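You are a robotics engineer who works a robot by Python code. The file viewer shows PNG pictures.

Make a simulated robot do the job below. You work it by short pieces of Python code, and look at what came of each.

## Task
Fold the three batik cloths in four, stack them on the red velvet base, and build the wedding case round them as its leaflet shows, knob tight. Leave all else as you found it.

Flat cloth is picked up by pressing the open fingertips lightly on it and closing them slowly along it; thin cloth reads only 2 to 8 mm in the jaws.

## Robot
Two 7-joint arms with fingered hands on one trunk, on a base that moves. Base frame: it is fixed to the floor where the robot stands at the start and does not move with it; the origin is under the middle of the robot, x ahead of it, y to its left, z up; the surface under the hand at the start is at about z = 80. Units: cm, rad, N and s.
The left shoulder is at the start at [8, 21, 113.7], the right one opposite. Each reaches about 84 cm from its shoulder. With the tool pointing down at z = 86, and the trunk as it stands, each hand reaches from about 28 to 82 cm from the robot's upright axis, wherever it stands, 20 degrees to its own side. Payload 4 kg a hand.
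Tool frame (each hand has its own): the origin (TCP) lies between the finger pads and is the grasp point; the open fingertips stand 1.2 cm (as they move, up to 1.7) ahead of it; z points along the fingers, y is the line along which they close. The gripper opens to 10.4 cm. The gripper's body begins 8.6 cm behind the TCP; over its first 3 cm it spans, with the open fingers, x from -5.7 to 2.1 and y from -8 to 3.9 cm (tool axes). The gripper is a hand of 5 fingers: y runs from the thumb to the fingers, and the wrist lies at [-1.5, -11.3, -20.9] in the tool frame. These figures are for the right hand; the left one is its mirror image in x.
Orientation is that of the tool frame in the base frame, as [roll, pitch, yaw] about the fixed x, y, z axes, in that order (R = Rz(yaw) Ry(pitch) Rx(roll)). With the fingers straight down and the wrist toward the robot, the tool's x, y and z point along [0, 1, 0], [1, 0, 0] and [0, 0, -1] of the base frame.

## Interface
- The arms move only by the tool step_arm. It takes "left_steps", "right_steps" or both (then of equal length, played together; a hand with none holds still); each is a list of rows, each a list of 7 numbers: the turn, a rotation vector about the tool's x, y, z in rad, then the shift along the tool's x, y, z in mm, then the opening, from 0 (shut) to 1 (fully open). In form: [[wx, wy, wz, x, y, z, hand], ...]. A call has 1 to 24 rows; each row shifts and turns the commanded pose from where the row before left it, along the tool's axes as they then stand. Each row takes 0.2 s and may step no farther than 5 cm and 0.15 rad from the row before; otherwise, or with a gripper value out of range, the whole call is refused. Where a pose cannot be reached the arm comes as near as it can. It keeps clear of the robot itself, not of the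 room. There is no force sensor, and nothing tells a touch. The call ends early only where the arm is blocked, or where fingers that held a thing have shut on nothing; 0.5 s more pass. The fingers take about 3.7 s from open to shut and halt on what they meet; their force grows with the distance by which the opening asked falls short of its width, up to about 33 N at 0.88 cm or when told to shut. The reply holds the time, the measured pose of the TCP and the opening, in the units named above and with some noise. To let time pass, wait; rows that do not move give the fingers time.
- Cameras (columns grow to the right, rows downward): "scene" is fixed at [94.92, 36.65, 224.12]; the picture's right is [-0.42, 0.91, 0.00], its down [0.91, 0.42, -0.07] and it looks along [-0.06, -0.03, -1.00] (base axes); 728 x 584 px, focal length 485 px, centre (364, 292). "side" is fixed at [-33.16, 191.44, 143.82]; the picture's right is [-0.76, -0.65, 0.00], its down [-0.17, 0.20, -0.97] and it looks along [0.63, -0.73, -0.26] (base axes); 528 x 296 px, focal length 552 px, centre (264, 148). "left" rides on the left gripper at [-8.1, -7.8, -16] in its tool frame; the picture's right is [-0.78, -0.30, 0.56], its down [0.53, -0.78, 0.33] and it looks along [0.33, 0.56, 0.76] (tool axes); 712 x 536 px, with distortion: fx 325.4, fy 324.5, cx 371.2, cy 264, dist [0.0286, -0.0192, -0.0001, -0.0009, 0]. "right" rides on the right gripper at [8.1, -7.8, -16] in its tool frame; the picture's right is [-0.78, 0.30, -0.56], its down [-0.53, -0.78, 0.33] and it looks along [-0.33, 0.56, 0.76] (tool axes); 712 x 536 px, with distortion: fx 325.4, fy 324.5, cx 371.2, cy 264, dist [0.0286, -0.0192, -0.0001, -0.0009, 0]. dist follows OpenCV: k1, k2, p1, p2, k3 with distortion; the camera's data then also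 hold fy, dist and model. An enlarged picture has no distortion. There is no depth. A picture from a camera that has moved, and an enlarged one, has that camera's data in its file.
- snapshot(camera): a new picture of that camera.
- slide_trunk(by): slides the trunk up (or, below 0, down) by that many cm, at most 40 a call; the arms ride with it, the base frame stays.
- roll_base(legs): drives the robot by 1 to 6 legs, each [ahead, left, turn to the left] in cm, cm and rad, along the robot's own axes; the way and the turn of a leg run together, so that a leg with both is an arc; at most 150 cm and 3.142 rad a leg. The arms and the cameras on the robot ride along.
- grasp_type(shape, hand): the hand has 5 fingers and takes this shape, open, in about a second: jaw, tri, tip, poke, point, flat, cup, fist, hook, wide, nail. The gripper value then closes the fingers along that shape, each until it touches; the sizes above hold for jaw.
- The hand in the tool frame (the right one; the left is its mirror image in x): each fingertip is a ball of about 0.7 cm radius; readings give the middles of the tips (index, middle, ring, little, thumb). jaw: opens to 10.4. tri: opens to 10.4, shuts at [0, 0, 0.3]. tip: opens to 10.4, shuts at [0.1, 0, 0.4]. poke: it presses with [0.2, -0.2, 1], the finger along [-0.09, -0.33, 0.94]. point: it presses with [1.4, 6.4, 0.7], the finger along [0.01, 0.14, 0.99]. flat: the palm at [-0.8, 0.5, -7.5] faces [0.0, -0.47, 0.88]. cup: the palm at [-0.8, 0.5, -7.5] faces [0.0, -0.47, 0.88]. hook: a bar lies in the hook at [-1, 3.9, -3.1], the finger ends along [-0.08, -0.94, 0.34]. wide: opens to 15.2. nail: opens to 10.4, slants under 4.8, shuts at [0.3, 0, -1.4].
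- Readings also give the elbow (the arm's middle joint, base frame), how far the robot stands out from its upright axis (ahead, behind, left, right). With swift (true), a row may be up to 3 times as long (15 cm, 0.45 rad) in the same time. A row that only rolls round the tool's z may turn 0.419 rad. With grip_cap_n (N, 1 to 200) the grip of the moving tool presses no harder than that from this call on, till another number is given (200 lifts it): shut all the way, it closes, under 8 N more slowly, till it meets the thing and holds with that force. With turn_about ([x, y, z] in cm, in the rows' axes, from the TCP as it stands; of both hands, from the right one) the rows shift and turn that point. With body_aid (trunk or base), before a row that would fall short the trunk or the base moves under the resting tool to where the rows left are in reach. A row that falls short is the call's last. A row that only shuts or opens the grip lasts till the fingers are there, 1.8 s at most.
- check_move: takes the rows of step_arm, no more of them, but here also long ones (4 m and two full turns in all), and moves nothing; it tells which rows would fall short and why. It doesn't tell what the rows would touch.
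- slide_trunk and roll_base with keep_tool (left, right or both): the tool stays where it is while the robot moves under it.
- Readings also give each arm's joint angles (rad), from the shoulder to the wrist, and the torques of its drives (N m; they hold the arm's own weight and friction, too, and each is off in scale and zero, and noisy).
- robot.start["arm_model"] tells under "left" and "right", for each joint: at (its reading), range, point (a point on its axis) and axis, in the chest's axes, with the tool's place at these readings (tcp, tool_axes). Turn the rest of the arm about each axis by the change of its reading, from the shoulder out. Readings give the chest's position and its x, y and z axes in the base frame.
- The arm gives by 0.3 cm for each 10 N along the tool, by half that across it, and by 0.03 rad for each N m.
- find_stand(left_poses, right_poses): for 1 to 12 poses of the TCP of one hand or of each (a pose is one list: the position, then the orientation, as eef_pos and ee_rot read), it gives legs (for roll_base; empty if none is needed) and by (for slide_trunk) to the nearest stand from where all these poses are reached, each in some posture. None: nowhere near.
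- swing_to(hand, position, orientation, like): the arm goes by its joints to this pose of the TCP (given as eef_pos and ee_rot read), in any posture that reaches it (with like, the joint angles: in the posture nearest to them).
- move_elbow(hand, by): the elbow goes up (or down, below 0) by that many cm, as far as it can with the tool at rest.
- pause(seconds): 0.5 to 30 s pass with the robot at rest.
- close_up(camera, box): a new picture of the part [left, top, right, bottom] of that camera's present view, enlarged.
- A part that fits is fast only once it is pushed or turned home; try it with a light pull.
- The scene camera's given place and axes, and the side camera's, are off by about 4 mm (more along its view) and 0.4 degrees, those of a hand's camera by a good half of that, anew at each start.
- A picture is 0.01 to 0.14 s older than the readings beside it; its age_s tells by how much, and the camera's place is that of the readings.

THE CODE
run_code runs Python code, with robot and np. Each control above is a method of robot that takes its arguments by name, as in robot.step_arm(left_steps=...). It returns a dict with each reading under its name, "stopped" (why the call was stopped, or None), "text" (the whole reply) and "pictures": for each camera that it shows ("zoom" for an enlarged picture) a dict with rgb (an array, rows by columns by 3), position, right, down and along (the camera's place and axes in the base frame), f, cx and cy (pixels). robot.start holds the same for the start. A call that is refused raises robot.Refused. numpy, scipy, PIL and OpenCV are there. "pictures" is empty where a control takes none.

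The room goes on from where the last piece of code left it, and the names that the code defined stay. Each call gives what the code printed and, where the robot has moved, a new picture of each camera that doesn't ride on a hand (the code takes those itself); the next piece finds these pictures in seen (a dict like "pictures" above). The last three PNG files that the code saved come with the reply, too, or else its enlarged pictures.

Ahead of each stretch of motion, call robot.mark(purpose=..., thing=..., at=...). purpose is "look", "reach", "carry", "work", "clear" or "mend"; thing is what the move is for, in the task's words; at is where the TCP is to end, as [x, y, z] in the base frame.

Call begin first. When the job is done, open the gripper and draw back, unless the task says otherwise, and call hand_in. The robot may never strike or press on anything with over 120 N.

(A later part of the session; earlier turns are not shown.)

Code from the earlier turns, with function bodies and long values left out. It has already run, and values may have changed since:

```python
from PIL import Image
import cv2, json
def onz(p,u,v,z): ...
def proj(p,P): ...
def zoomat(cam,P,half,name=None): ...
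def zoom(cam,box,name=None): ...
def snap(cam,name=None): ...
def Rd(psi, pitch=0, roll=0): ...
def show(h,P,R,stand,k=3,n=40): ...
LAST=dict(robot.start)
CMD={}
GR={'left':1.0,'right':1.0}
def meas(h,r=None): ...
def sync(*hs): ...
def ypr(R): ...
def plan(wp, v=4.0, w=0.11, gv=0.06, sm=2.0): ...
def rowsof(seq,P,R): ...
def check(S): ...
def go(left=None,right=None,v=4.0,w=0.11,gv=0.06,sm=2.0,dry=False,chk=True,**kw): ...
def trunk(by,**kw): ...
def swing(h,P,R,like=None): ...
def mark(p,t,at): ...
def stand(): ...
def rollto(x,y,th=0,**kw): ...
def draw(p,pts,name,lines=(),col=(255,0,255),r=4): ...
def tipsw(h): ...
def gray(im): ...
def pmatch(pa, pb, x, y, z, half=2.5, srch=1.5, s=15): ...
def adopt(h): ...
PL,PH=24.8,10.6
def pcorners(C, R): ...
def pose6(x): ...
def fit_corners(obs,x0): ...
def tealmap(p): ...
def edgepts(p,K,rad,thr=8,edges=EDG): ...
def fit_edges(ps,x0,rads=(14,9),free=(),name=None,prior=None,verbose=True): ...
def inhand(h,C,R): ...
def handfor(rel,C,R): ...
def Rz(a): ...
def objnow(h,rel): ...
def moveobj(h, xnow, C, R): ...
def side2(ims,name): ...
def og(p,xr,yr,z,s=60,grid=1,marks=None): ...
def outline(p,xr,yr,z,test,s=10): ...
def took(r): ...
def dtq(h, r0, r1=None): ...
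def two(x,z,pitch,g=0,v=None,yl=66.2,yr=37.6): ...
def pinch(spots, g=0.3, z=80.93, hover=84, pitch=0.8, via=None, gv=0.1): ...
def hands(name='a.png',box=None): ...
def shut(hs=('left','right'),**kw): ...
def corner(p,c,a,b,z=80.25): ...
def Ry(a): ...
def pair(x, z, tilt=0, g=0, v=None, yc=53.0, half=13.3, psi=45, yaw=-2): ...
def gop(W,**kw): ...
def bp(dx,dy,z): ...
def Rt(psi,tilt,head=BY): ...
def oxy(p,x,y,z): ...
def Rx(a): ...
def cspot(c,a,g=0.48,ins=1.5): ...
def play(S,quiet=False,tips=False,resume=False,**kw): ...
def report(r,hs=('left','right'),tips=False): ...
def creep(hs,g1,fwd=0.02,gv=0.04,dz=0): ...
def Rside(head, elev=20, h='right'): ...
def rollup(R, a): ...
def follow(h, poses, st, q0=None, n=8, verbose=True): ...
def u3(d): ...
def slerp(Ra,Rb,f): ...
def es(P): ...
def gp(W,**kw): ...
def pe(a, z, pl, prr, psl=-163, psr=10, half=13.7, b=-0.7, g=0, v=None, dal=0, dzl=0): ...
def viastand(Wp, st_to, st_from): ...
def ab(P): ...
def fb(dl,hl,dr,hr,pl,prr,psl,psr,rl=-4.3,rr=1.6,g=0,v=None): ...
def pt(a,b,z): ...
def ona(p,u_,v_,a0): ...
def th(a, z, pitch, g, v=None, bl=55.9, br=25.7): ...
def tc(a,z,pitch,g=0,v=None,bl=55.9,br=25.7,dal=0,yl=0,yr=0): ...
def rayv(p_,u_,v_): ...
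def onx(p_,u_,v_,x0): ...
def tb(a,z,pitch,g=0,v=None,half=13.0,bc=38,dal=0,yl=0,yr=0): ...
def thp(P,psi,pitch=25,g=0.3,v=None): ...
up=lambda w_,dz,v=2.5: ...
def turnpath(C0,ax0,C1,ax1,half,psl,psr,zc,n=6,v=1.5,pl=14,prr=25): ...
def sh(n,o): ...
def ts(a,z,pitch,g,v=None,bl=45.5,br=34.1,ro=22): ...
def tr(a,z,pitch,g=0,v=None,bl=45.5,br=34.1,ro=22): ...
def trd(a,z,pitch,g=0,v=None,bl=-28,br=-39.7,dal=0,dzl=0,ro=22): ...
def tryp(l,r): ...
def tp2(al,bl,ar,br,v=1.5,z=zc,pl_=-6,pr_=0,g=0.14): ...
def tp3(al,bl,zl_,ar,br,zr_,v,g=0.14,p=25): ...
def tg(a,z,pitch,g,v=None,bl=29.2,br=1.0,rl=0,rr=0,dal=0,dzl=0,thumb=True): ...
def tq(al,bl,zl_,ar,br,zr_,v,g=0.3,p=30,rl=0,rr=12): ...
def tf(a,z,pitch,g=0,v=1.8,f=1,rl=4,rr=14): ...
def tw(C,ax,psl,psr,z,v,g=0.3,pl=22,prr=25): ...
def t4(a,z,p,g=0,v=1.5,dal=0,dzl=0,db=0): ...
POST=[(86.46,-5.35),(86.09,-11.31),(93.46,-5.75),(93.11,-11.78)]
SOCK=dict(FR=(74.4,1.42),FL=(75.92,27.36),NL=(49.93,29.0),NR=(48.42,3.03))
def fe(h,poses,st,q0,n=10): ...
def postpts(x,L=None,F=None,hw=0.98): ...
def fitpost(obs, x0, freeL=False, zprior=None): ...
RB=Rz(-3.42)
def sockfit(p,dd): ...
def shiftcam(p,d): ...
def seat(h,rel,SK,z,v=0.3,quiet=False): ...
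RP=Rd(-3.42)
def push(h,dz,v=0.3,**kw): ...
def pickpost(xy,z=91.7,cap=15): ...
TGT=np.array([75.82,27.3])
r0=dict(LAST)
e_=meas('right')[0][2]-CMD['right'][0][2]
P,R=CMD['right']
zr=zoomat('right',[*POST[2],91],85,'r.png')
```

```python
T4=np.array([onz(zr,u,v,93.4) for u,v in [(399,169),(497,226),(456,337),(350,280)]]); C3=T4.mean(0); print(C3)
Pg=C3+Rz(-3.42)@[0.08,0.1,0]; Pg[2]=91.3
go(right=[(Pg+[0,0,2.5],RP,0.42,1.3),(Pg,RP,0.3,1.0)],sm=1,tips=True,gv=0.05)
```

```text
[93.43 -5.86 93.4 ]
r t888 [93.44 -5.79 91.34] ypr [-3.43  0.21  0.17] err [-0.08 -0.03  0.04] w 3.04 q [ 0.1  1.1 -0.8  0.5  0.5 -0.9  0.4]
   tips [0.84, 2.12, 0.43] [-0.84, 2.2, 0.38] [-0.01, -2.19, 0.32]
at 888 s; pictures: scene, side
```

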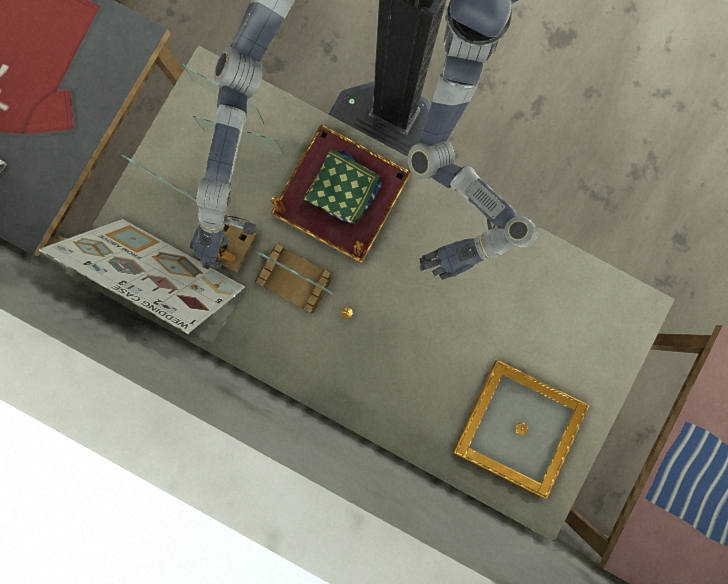

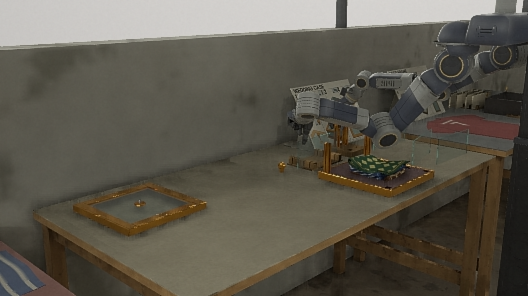

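```python
shut(('right',),grip_cap_n=15)
P=CMD['right'][0]
go(right=[(P+[0,0,2.3],None,None,0.8),(P+[0,0,4.5],None,None,1.3)],sm=1,tips=True)
zr=zoom('right',[250,250,450,400],'r.png')
```

```text
r t890 [93.43 -5.8  91.34] ypr [-3.43  0.21  0.17] err [-0.09 -0.04  0.04] w 1.52 q [ 0.1  1.1 -0.8  0.5  0.5 -0.9  0.4]
   tips [0.79, 1.36, 0.44] [-0.86, 1.27, 0.26] [0.08, -1.6, 0.35]
r t892 [93.4  -5.73 95.83] ypr [-3.43  0.21  0.17] err [-0.12  0.03  0.03] w 1.56 q [ 0.1  1.2 -0.8  0.6  0.5 -1.   0.4]
   tips [0.79, 1.36, 0.44] [-0.94, 1.33, 0.4] [-0.03, -1.58, 0.23]
at 892 s; pictures: scene, side, r.png
```

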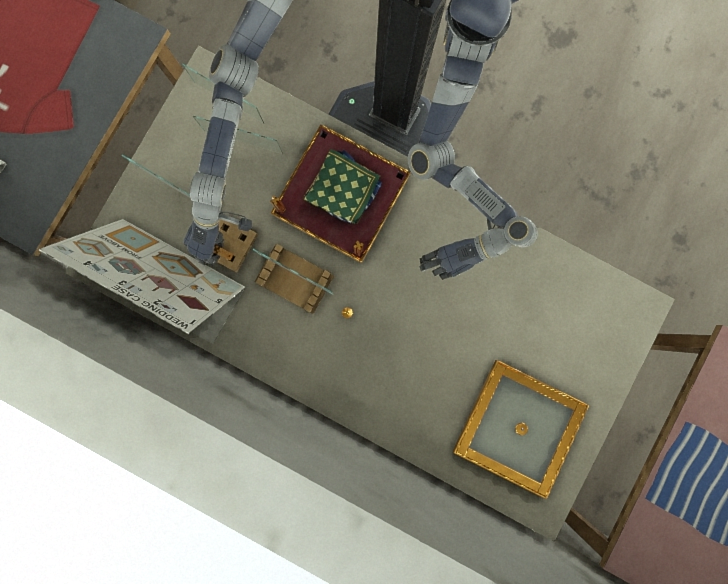

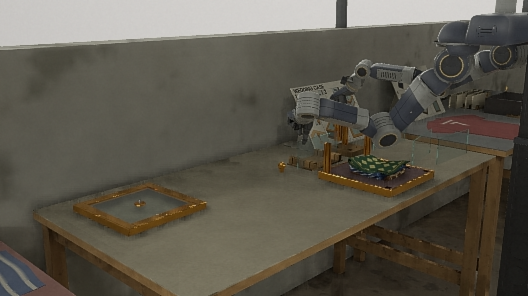

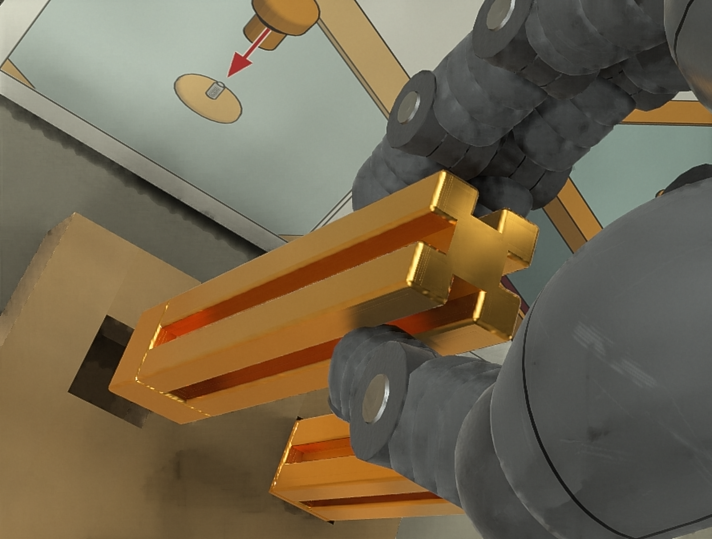

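```python
x=fitpost([(zr,dict(tFL=(444,168),tFR=(540,225),tNL=(405,284),tNR=(511,342),fFL=(168,303),fNL=(136,380),fNR=(214,416),bFL=(140,316),bNL=(107,389),bNR=(181,424)),False)],[93.4,-5.8,85,-3.5,0,0],zprior=(85.05,0.08))
rel=inhand('right',*pose6(x)); print(rel[0])
TGT=np.array([49.93,29.0]); st=stand(); S2=(2,13,st[2],126)
W=[handfor(rel,[92,-4.5,93.5],RB)+(None,3),handfor(rel,[87,0,95.8],RB)+(None,3.5),viastand(handfor(rel,[*TGT,95.5],RB),S2,st)+(None,4)]
print(go(right=W,dry=True)); q=fe('right',[w_[:2] for w_ in W],st,None); fe('right',[handfor(rel,[*TGT,80.8],RB)],S2,q)
```

```text
post [93.18 -5.9  85.06 -1.35  0.44 -0.46  0.    0.    0.   12.85  1.78] rms px 1.5
[-0.22 -0.17 10.77]
16 rows every row is in reach
right fingertips at the last pose, as now bent (base frame): [[69.4, 28.7, 105.9], [69.3, 27.0, 105.9], [67.4, 25.5, 112.9], [67.2, 24.3, 113.4], [66.5, 28.2, 106.1]]
True
   [ 92.  -4. 104.] err 0.0 mg 0.75 [ 0.1  1.3 -0.7  0.8  0.5 -1.3  0.4] elbow [ 54. -16. 115.]
   [ 87.   0. 107.] err 0.0 mg 0.55 [ 0.1  1.2 -0.8  1.1  0.4 -1.5  0.6] elbow [ 54. -16. 114.]
   [ 68.  28. 106.] err 0.0 mg 0.18 [-0.5  1.2 -0.9  1.2  0.3 -1.8  1.2] elbow [ 52.   1. 114.]
   [50. 29. 92.] err 0.0 mg 0.48 [-0.5  0.9 -1.   1.1  0.1 -1.5  1.4] elbow [ 31.  -0. 108.]
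at 892 s; pictures: scene, side
```

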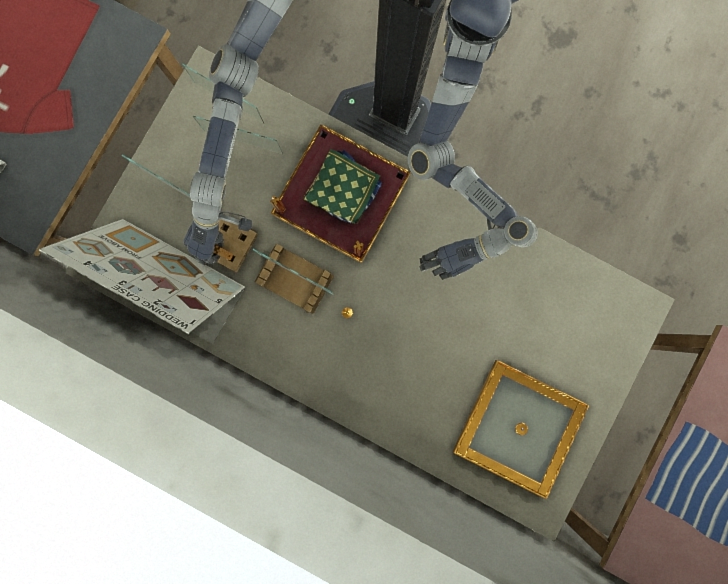

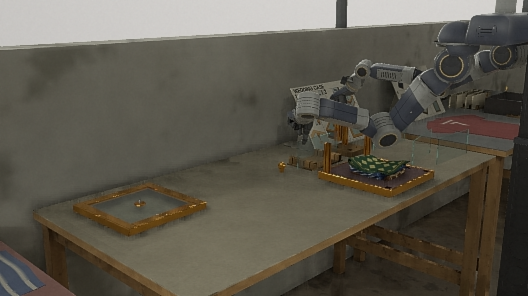

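```python
S2=(2,18,st[2],126)
W[2]=viastand(handfor(rel,[*TGT,95.5],RB),S2,st)+(None,4)
mark('carry','post',[*TGT,91.6])
go(right=W,sm=1.5); rollto(S2[0],S2[1],S2[2])
go(right=[handfor(rel,[*TGT,86],RB)+(None,3),handfor(rel,[*TGT,83.1],RB)+(None,1.2)],sm=1.5,tips=True)
zr=zoom('right',[250,250,450,400],'r.png'); zr2=zoomat('right',[*TGT,83.0],35,'r2.png'); zl2=zoomat('left',[*TGT,84],40,'l2.png')
```

```text
r t895 [ 68.04  23.16 106.38] ypr [-5.6  -0.09  0.69] err [-0.07  0.08  0.11] w 1.56 q [-0.3  1.1 -0.9  1.4  0.3 -1.9  1.2]
base [  1.6   17.94  -3.16 125.96] None
r t899 [50.11 29.04 93.87] ypr [-5.49 -0.09  0.8 ] err [ 0.04 -0.04 -0.  ] w 1.44 q [-0.3  0.9 -1.1  1.3  0.1 -1.6  1.3]
   tips [0.92, 1.29, 0.37] [-0.94, 1.33, 0.4] [-0.06, -1.67, 0.34]
at 899 s; pictures: scene, side, r.png, r2.png, l2.png
```

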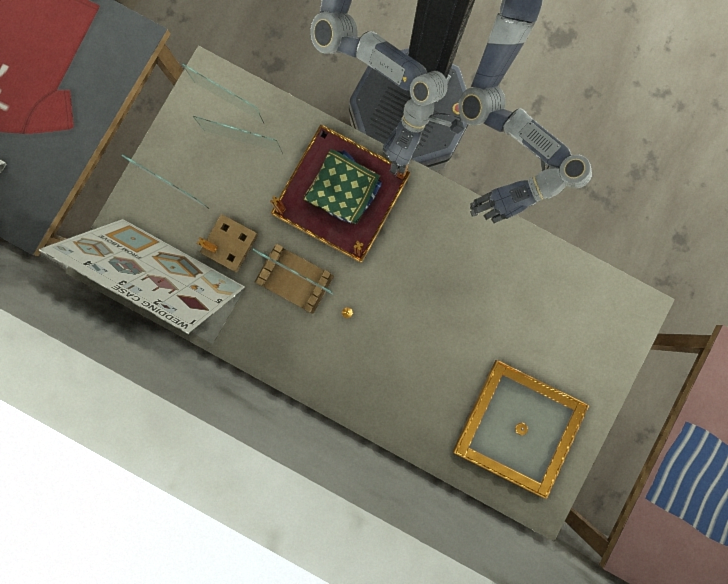

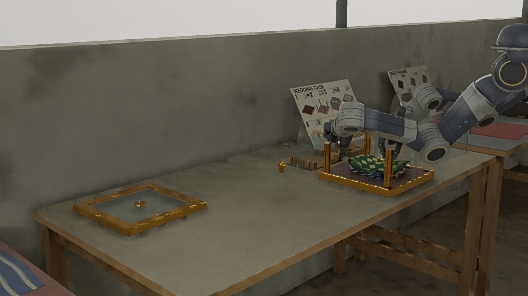

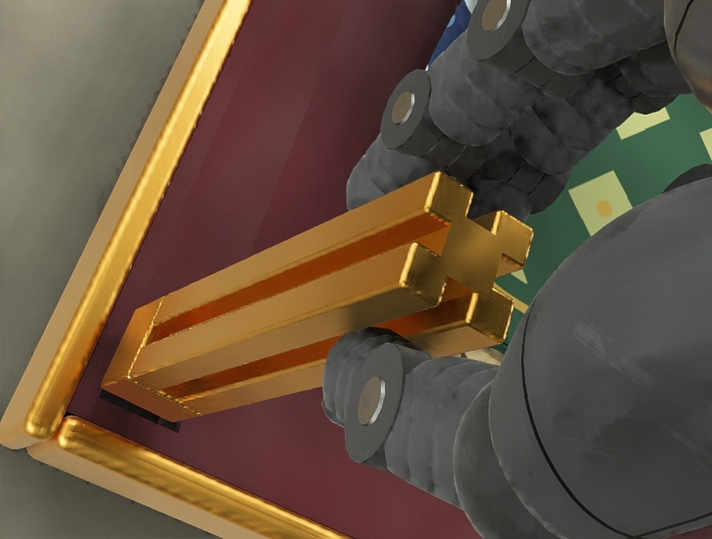

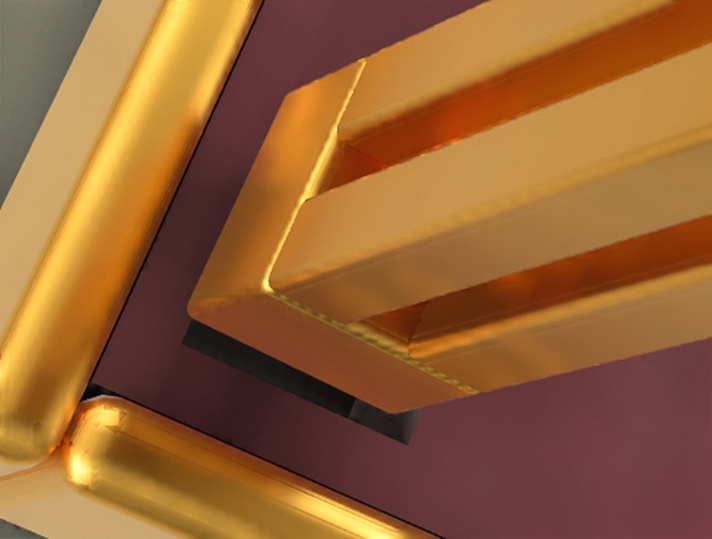

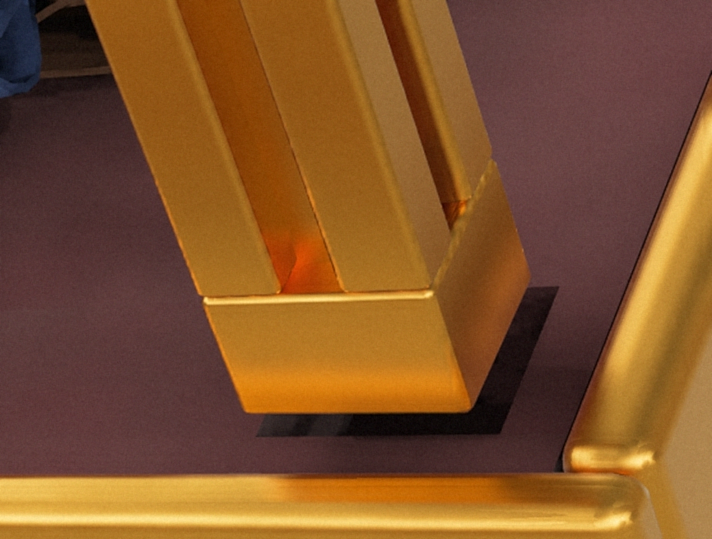

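```python
sR,e1=sockfit(zr2,dict(NL=(181,344),NR=(408,445))); sL,e2=sockfit(zl2,dict(FL=(256,436),NL=(499,434),NR=(559,286))); print(sR,sL,e2); zlc=shiftcam(zl2,sR-sL)
x=fitpost([(zr,dict(tFL=(439,169),tFR=(535,227),tNL=(400,287),tNR=(506,346)),False),(zr2,dict(bFL=(287,95),bNL=(185,314),bNR=(394,415),fFL=(364,57),fNL=(262,289),fNR=(482,393)),False),(zlc,dict(bFL=(247,413),bNL=(472,413),bNR=(530,277),fFL=(201,298),fNL=(434,292),fNR=(494,158)),False)],[50,29,83.1,-3.5,0,0])
print('offset',x[:2]-sR[:2]); rel=inhand('right',*pose6(x)); SK=np.r_[sR[:2],-3.42]
def drop_in(rel,SK):
    global r0
    xn=seat('right',rel,SK,82.8,v=0.3); d_=np.r_[SK[:2]-xn[:2],0]
    if np.linalg.norm(d_)>0.07:
        P,R=CMD['right']; go(right=[(P+d_*0.9+[0,0,82.75-xn[2]],R,None,0.3)],sm=0,chk=False,quiet=True); xn=objnow('right',rel); d_=np.r_[SK[:2]-xn[:2],0]; print('again',np.round(d_,2),round(xn[2],2))
    r0=dict(LAST); P,R=CMD['right']
    go(right=[(P+d_*0.5+[0,0,-0.6],R,None,0.25)],sm=0,chk=False,quiet=True); xn=objnow('right',rel); print('after',np.round(xn[:3]-[*SK[:2],0],2))
    if xn[2]<82.38: push('right',xn[2]-80.65,v=0.5); return True
    return False
print(drop_in(rel,SK))
zr=zoom('right',[250,250,450,400],'r.png'); zl=zoomat('left',[*TGT,87],85,'l.png')
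```

```text
[49.96 28.9  -3.36] [49.79 29.07 -3.51] 0.39240565699673735
post [49.96 29.18 83.14 -4.1  -0.31  0.62  0.    0.    0.   12.85  1.78] rms px 1.3
offset [0.   0.29]
now [-0.04 -0.02 82.86 -0.21  0.01 -0.17] z err 0.06
after [ 0.04 -0.04 82.17]
cmd z 91.41 meas z 91.52 obj [49.97 28.88 80.79 -3.63  0.01 -0.17] F [-2.2 -1.  -1. ] tips [0.92, 1.29, 0.37] [-0.06, -1.67, 0.34]
True
at 902 s; pictures: scene, side, r.png, l.png
```

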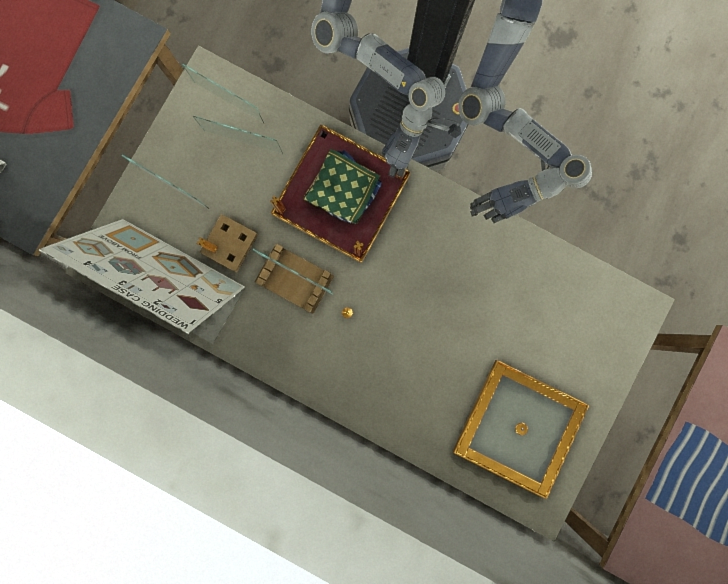

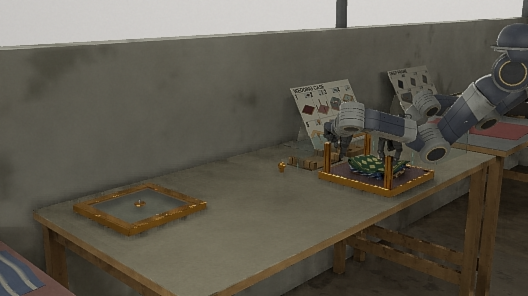

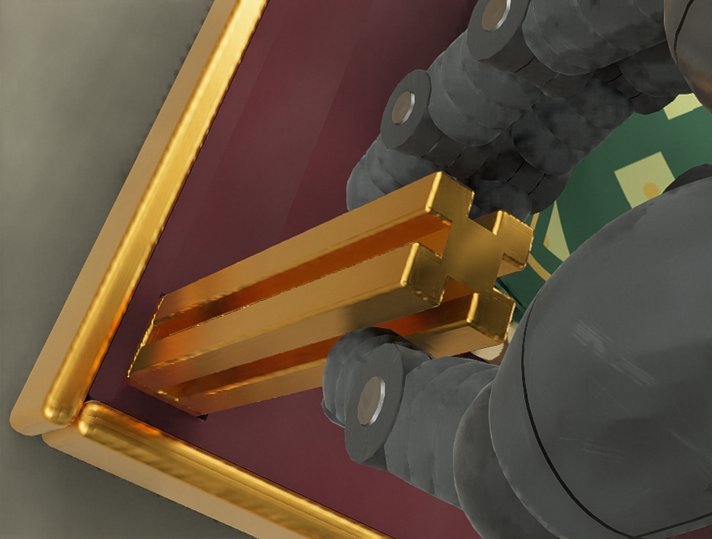

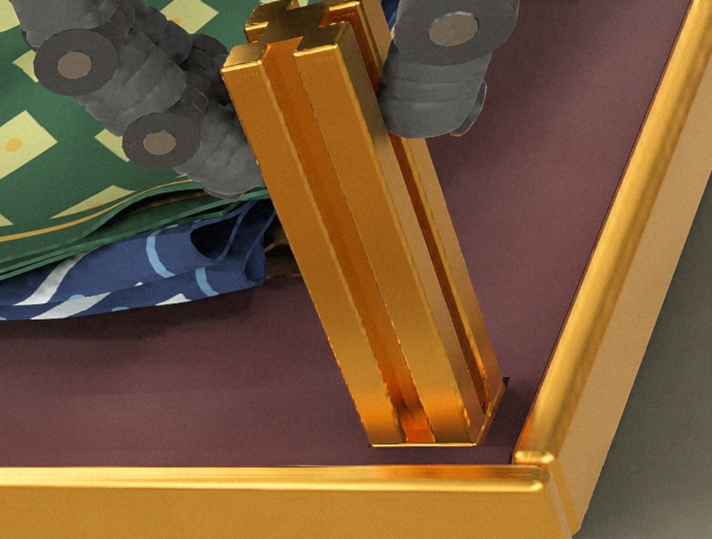

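```python
mark('clear','post',[50,29,97.5])
P,R=CMD['right']
go(right=[(P+[0,0,0.12],R,0.36)],sm=0,gv=0.13,chk=False,quiet=True)
st=stand(); S1=(20,11,st[2],126); P4=np.array([93.08,-11.88,97.0])
mark('reach','post',[93.1,-11.9,91.3])
go(right=[(P+[0,0,5.8],R,0.36,2),viastand((P4,RP,0.36,4),S1,st)],sm=1.5); rollto(S1[0],S1[1],S1[2])
zr=zoomat('right',[*P4[:2],91],85,'r.png'); print(meas('right')[0],LAST['left_elbow'])
```

```text
r t907 [74.8  -5.07 97.  ] ypr [-3.2  -0.09 -0.11] err [ 0.07 -0.09  0.  ] w 3.56 q [ 0.2  1.2 -0.8  0.7  0.6 -1.1  0.3]
base [ 19.63  11.24  -3.07 125.96] None
[ 92.76 -11.49  97.03] [48.6, 35.0, 103.7]
at 910 s; pictures: scene, side, r.png
```

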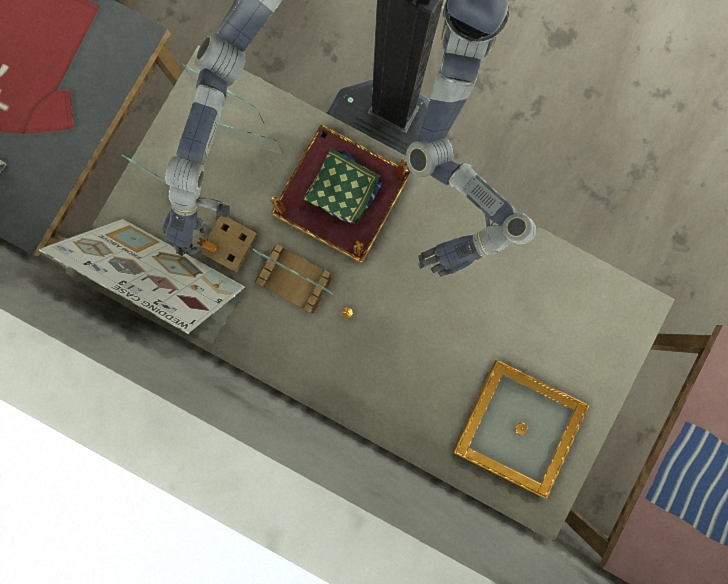

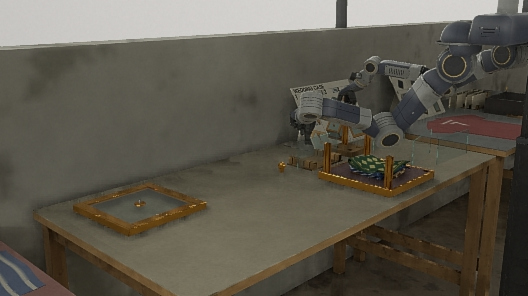

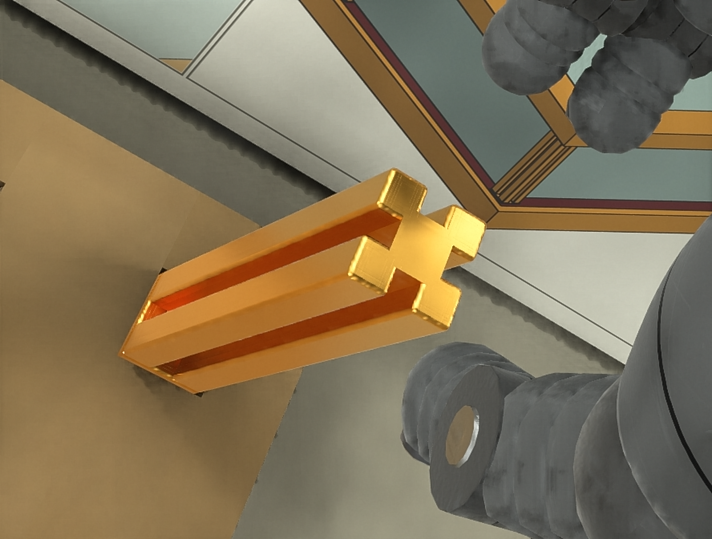

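```python
T4=np.array([onz(zr,u,v,93.4) for u,v in [(392,166),(488,222),(447,331),(346,273)]]); C3=T4.mean(0); print(C3)
Pg=C3+Rz(-3.42)@[0.08,0.1,0]; Pg[2]=91.3
go(right=[(Pg+[0,0,3],RP,0.36,1.5),(Pg,RP,0.3,1.0)],sm=1,tips=True,gv=0.05)
tp_=LAST['right_fingertips']; assert abs(tp_[0][1]-tp_[1][1])<0.4
shut(('right',),grip_cap_n=15)
P=CMD['right'][0]
go(right=[(P+[0,0,2.3],None,None,0.8),(P+[0,0,4.5],None,None,1.3)],sm=1,tips=True)
zr=zoom('right',[250,250,450,400],'r.png')
```

```text
[ 93.06 -11.84  93.4 ]
r t912 [ 93.16 -11.69  91.27] ypr [-3.6  -0.02 -0.11] err [ 0.02  0.05 -0.03] w 3.12 q [ 0.2  1.1 -0.8  0.5  0.6 -0.9  0.3]
   tips [0.86, 2.31, 0.36] [-0.89, 2.21, 0.42] [0.03, -2.3, 0.32]
r t913 [ 93.15 -11.74  91.27] ypr [-3.6  -0.02 -0.11] err [ 0.01  0.   -0.03] w 1.52 q [ 0.2  1.1 -0.8  0.5  0.6 -0.9  0.3]
   tips [0.79, 1.45, 0.36] [-0.91, 1.35, 0.4] [0.01, -1.54, 0.23]
r t915 [ 93.14 -11.76  95.82] ypr [-3.6  -0.02 -0.11] err [-0.   -0.02  0.02] w 1.52 q [ 0.2  1.2 -0.8  0.6  0.5 -1.   0.3]
   tips [0.79, 1.45, 0.36] [-0.91, 1.35, 0.4] [0.01, -1.54, 0.23]
at 915 s; pictures: scene, side, r.png
```

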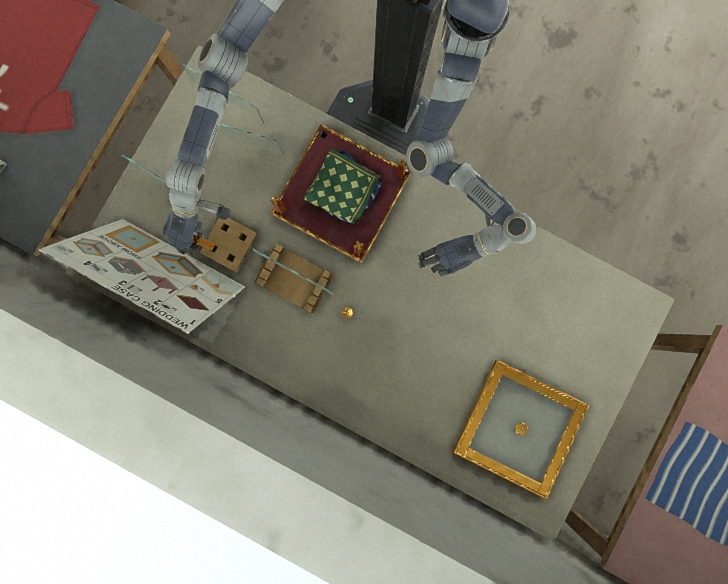

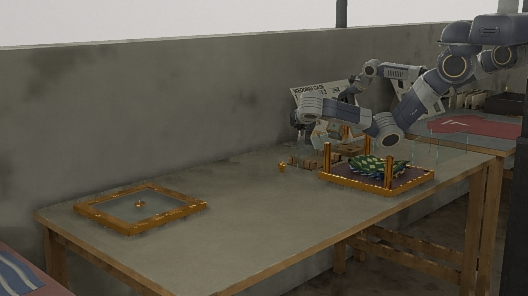

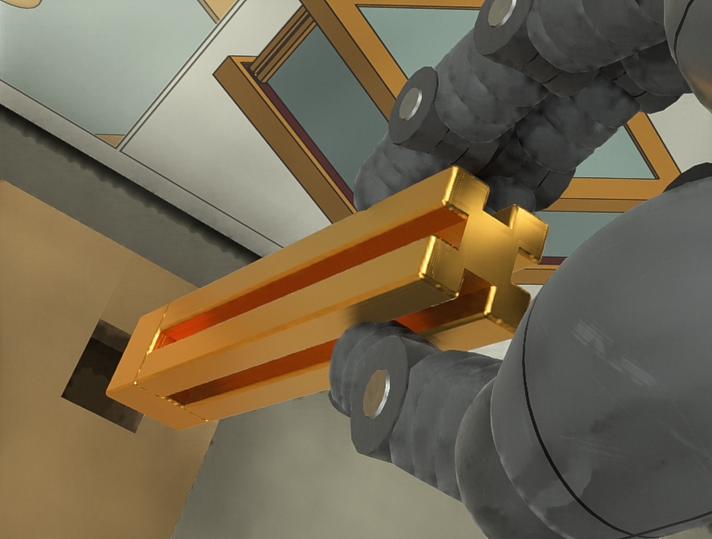

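```python
x=fitpost([(zr,dict(tFL=(456,164),tFR=(550,225),tNL=(418,280),fFL=(168,303),fNL=(134,383),fNR=(210,422),bFL=(140,317),bNL=(106,393),bNR=(177,430)),False)],[93.1,-11.8,85,-3.5,0,0],zprior=(85.08,0.08))
rel=inhand('right',*pose6(x)); print(rel[0])
TGT=np.array([48.42,2.95]); st=stand(); S2=(2,14,st[2],126)
W=[handfor(rel,[91.5,-11,93.5],RB)+(None,3),handfor(rel,[87,-9,95.6],RB)+(None,3.5),viastand(handfor(rel,[*TGT,95.5],RB),S2,st)+(None,4)]
mark('carry','post',[*TGT,91.6])
go(right=W,sm=1.5); rollto(S2[0],S2[1],S2[2])
go(right=[handfor(rel,[*TGT,86],RB)+(None,3),handfor(rel,[*TGT,83.1],RB)+(None,1.2)],sm=1.5,tips=True)
zr=zoom('right',[250,250,450,400],'r.png'); zr2=zoomat('right',[*TGT,83.0],35,'r2.png'); zl2=zoomat('left',[*TGT,84],35,'l2.png')
```

```text
post [ 92.84 -11.95  85.12  -2.92   1.28  -0.01   0.     0.     0.    12.85   1.78] rms px 1.0
[-0.19 -0.29 10.7 ]
r t918 [ 66.06   0.42 106.21] ypr [-4.11 -1.12 -0.17] err [-0.01  0.03  0.  ] w 1.52 q [ 0.4  0.9 -1.   2.   0.4 -1.9  0.9]
base [  1.58  14.12  -3.16 126.04] None
r t922 [48.51  3.18 93.78] ypr [-4.17 -1.29 -0.11] err [ 0.03  0.03 -0.03] w 1.36 q [ 0.6  0.6 -1.3  1.9  0.1 -1.6  0.8]
   tips [0.86, 1.28, 0.32] [-0.77, 1.37, 0.39] [-0.01, -1.53, 0.32]
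at 922 s; pictures: scene, side, r.png, r2.png, l2.png
```

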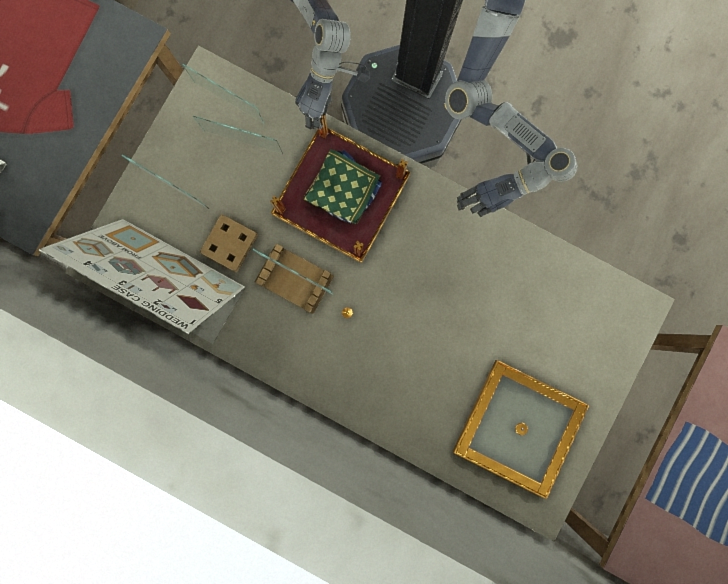

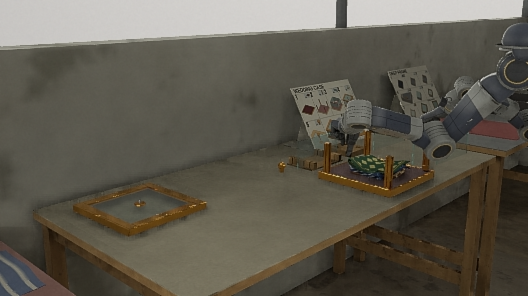

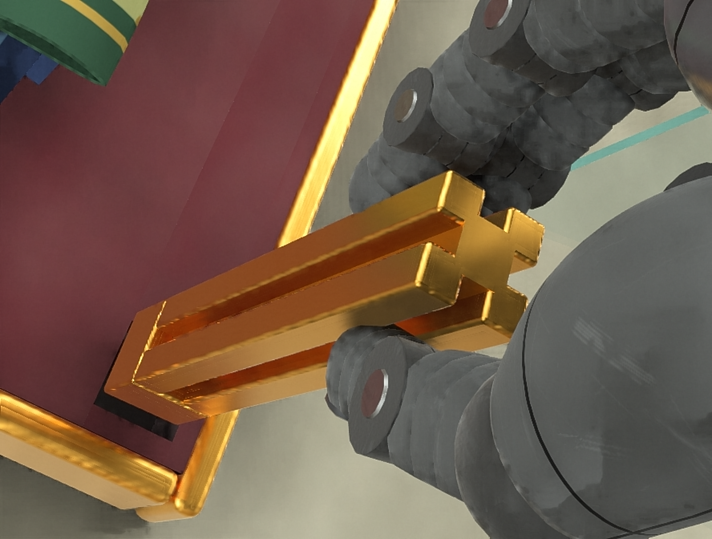

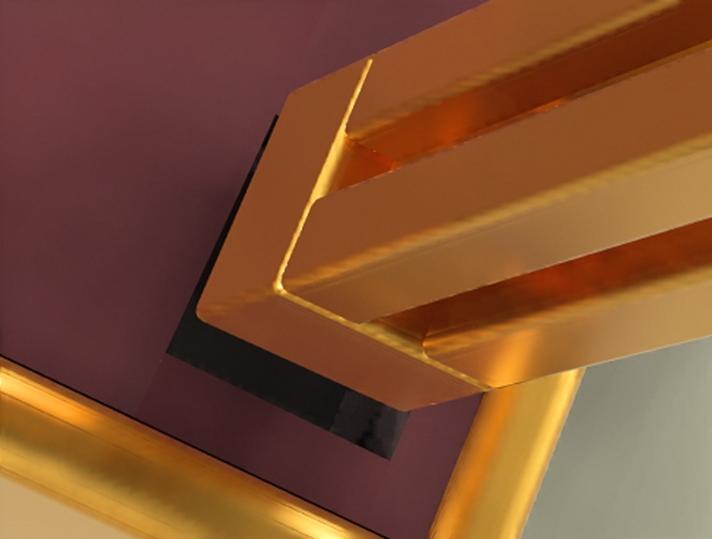

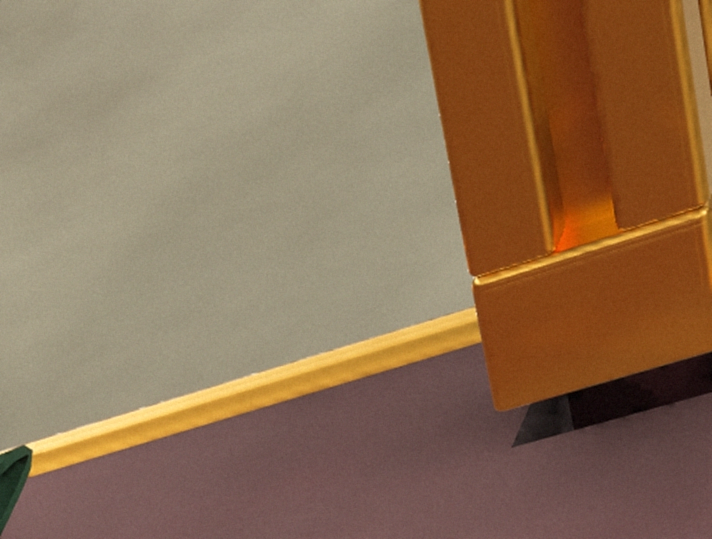

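```python
sR,e1=sockfit(zr2,dict(FL=(276,114),NL=(166,352),NR=(391,461))); fl=onz(zl2,511,447,82.6); sL=np.r_[(fl-Rz(-3.42)@[1.06,1.06,0])[:2],-3.42]; print(sR,sL); zlc=shiftcam(zl2,sR-sL)
x=fitpost([(zr,dict(tFL=(451,168),tFR=(547,226),tNL=(414,285)),False),(zr2,dict(bFL=(289,96),bNL=(193,316),bNR=(405,413),fFL=(372,56),fNL=(274,290),fNR=(495,388)),False),(zlc,dict(bFL=(496,412),fFL=(471,277)),False)],[48.5,3,83.1,-3.5,0,0])
print('offset',x[:2]-sR[:2]); rel=inhand('right',*pose6(x)); SK=np.r_[sR[:2],-3.42]
print(drop_in(rel,SK))
zr=zoom('right',[250,250,450,400],'r.png')
```

```text
[48.35  2.92 -3.59] [48.25  2.84 -3.42]
post [48.49  3.1  83.19 -1.79 -0.88  0.07  0.    0.    0.   12.85  1.78] rms px 1.5
offset [0.14 0.18]
now [ 0.04 -0.01 82.8   0.03 -0.19  0.1 ] z err -0.03
after [ 0.03  0.03 82.18]
cmd z 91.29 meas z 91.41 obj [48.37  2.91 80.82 -3.39 -0.3   0.1 ] F [ 1.2  0.3 -4.5] tips [0.86, 1.28, 0.32] [-0.01, -1.53, 0.32]
True
at 925 s; pictures: scene, side, r.png
```

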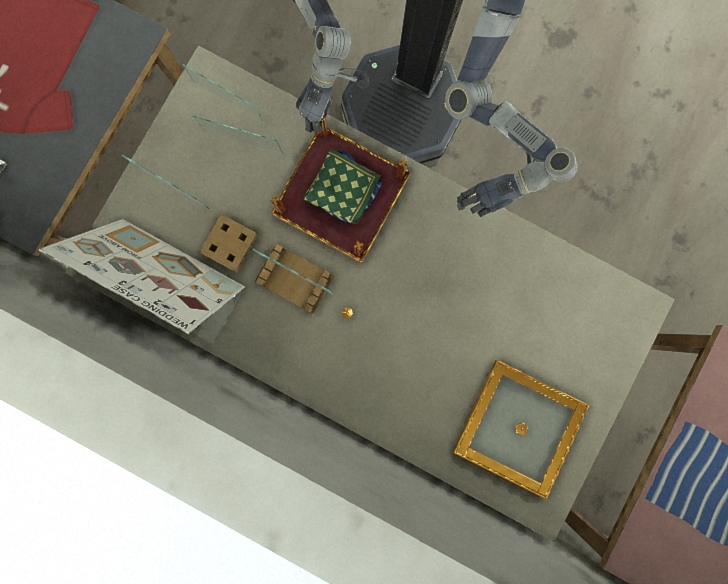

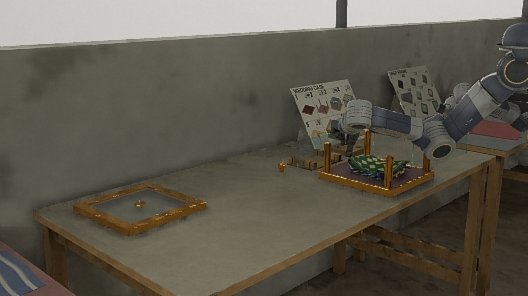

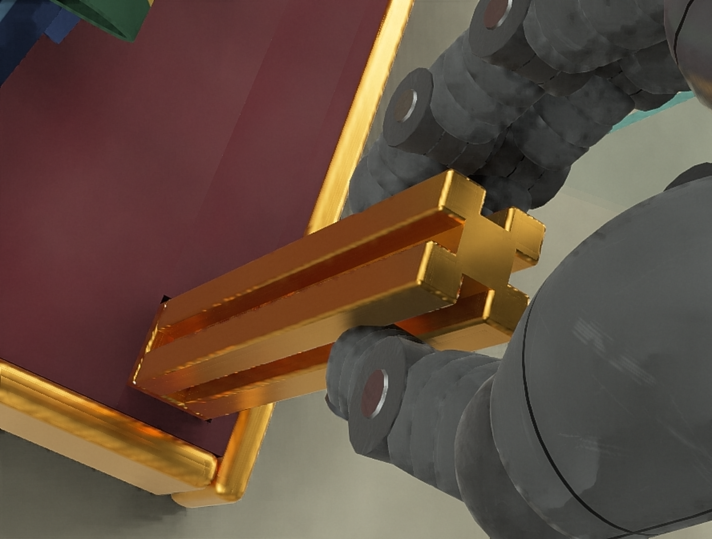

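```python
mark('clear','post',[48.4,3,97.5])
P,R=CMD['right']
go(right=[(P+[0,0,0.1],R,0.34)],sm=0,gv=0.13,chk=False,quiet=True)
mark('reach','glass pane',[60.1,-18.5,88.6])
R2=Rd(8.46,9)
go(right=[(P+[0,0,5.8],R,0.34,2),([59.9,-18.4,95.5],R2,0.3,3.5)],sm=1.5,tips=True)
print(PL,PH)
pr=snap('right','p.png'); zs=zoomat('scene',[62,15,92],90,'s.png')
x2=fit_edges([zoom('right',[110,130,510,470])],np.array([60.12,-18.48,80.1,8.46,0,0]),name='f.png',prior=np.array([1,1,0.05,5,0.3,0.3]))
```

```text
r t930 [ 59.94 -18.35  95.44] ypr [ 8.28 -8.91 -0.12] err [ 0.04  0.05 -0.06] w 3.16 q [ 1.   0.8 -1.1  1.5  0.7 -1.1 -0. ]
   tips [0.93, 2.28, 0.34] [-0.91, 2.22, 0.39] [0.07, -2.41, 0.34]
24.8 10.6
pane [ 60.13 -18.44  80.2    8.39  -0.04   0.02] off [0. 0. 0.] n [57] med 0.0022969358726951184
at 930 s; pictures: scene, side, p.png, s.png, f.png
```

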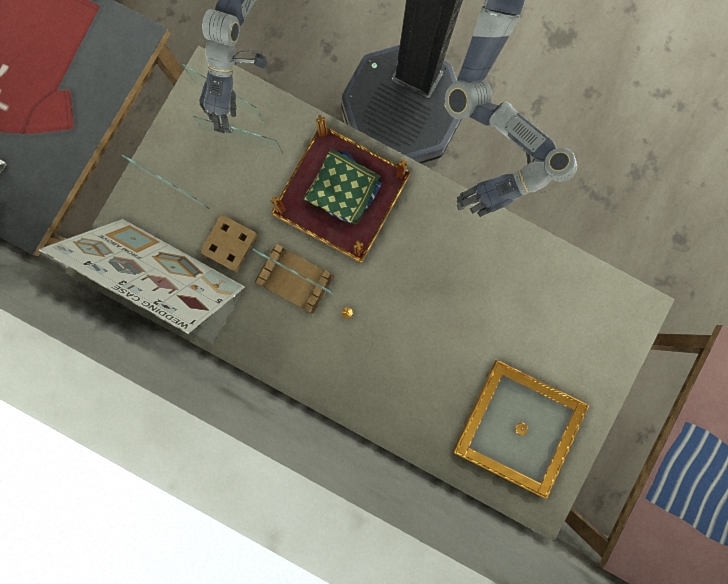

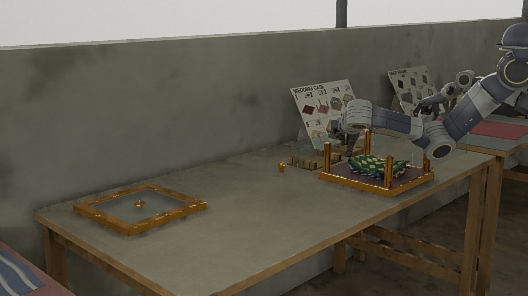

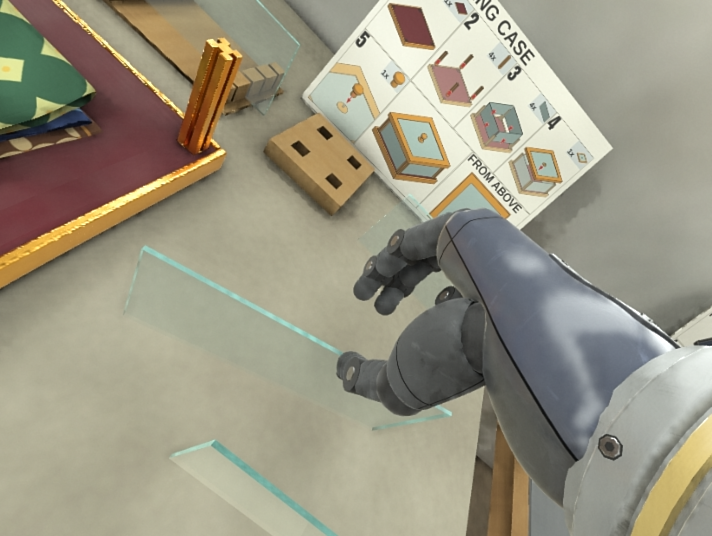

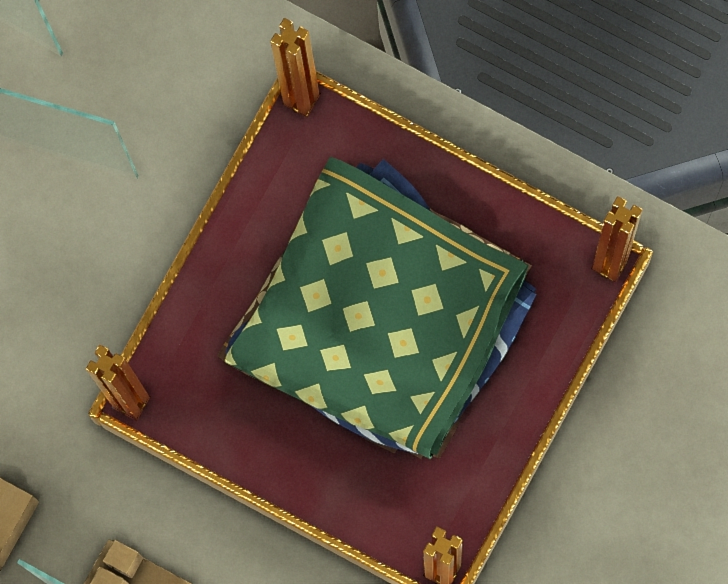

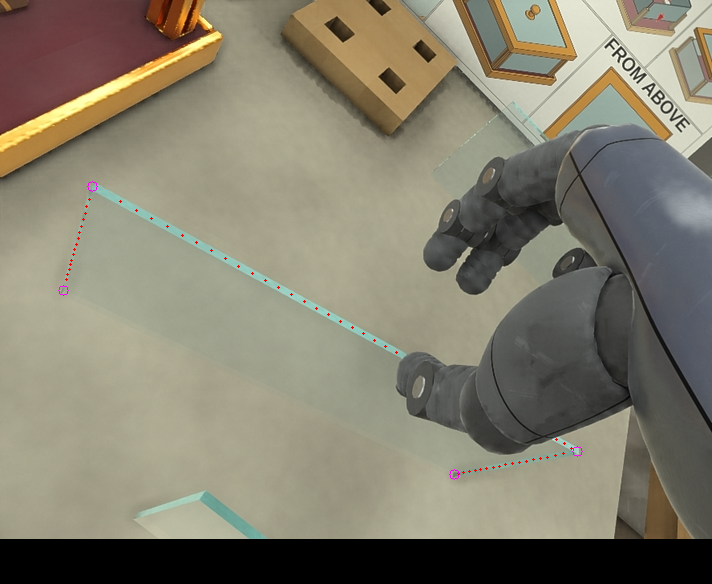

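```python
ims=[];ZT={}
for k in ['FL','FR','NL','NR']:
    z_=zoomat('scene',[*SOCK[k],93.65],20); ZT[k]=z_
    c_=SOCK[k]; im=og(z_,(c_[0]-2,c_[0]+2),(c_[1]-2,c_[1]+2),93.65,100,False); im=np.ascontiguousarray(im)
    for sx,sy in [(1,1),(1,-1),(-1,-1),(-1,1)]:
        q_=Rz(-3.42)@[sx,sy,0]; cv2.circle(im,(int(round(200-100*q_[1])),int(round(200-100*q_[0]))),3,(0,255,255),-1)
    ims.append(im)
Image.fromarray(np.vstack([np.hstack(ims[:2]),np.hstack(ims[2:])])).save('a.png'); print(ims[0].shape)
```

```text
Traceback (most recent call last):
  File "code331", line 4, in <module>
    c_=SOCK[k]; im=og(z_,(c_[0]-2,c_[0]+2),(c_[1]-2,c_[1]+2),93.65,100,False); im=np.ascontiguousarray(im)
                   ~~^^^^^^^^^^^^^^^^^^^^^^^^^^^^^^^^^^^^^^^^^^^^^^^^^^^^^^^^
  File "code26", line 4, in og
    xs=np.arange(np.ceil(xr[0]/grid)*grid,xr[1],grid); ys=np.arange(np.ceil(yr[0]/grid)*grid,yr[1],grid)
                         ~~~~~^~~~~
ZeroDivisionError: float division by zero
at 930 s; pictures: 1556_zoom.png
```

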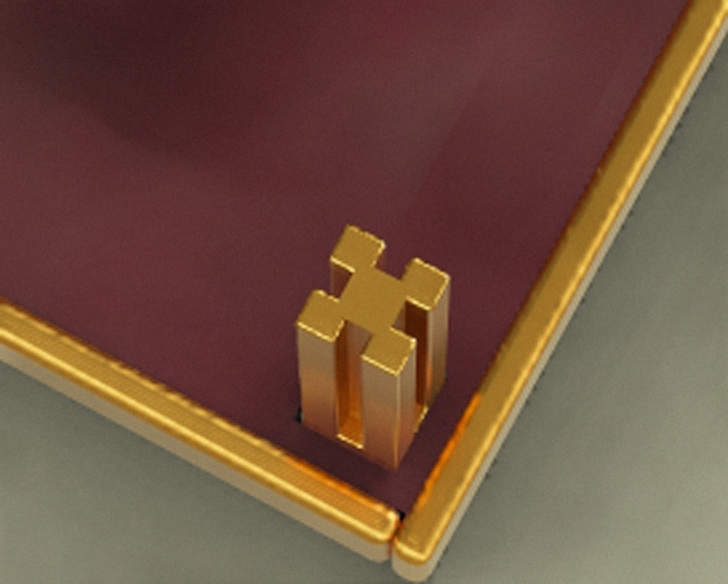

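```python
def patch(p,C,z,half=2,s=100,yaw=-3.42):
    n=int(2*half*s); g_=(half-(np.arange(n)+0.5)/s); A_,B_=np.meshgrid(g_,g_,indexing='ij')
    Pw=np.array([C[0],C[1],z])+A_[...,None]*u3(yaw)+B_[...,None]*u3(yaw+90); uv=proj(p,Pw.reshape(-1,3)).reshape(n,n,2).astype(np.float32)
    return cv2.remap(np.ascontiguousarray(p['rgb']),uv[...,0],uv[...,1],cv2.INTER_CUBIC)
def tops(cam='scene',keys=('FL','FR','NL','NR'),name='a.png',C=None):
    ims=[]
    for k in keys:
        c_=(C or SOCK)[k]; z_=zoomat(cam,[*c_,93.65],25 if cam=='scene' else 50); im=patch(z_,c_,93.65)
        for u in(100,200,300):
            for v in(100,200,300): cv2.circle(im,(u,v),2,(0,255,255),-1)
        cv2.putText(im,k,(5,20),0,0.7,(255,255,255),2); ims.append(im)
    Image.fromarray(np.hstack(ims)).save(name)
tops()
```

```text
at 930 s; pictures: a.png
```

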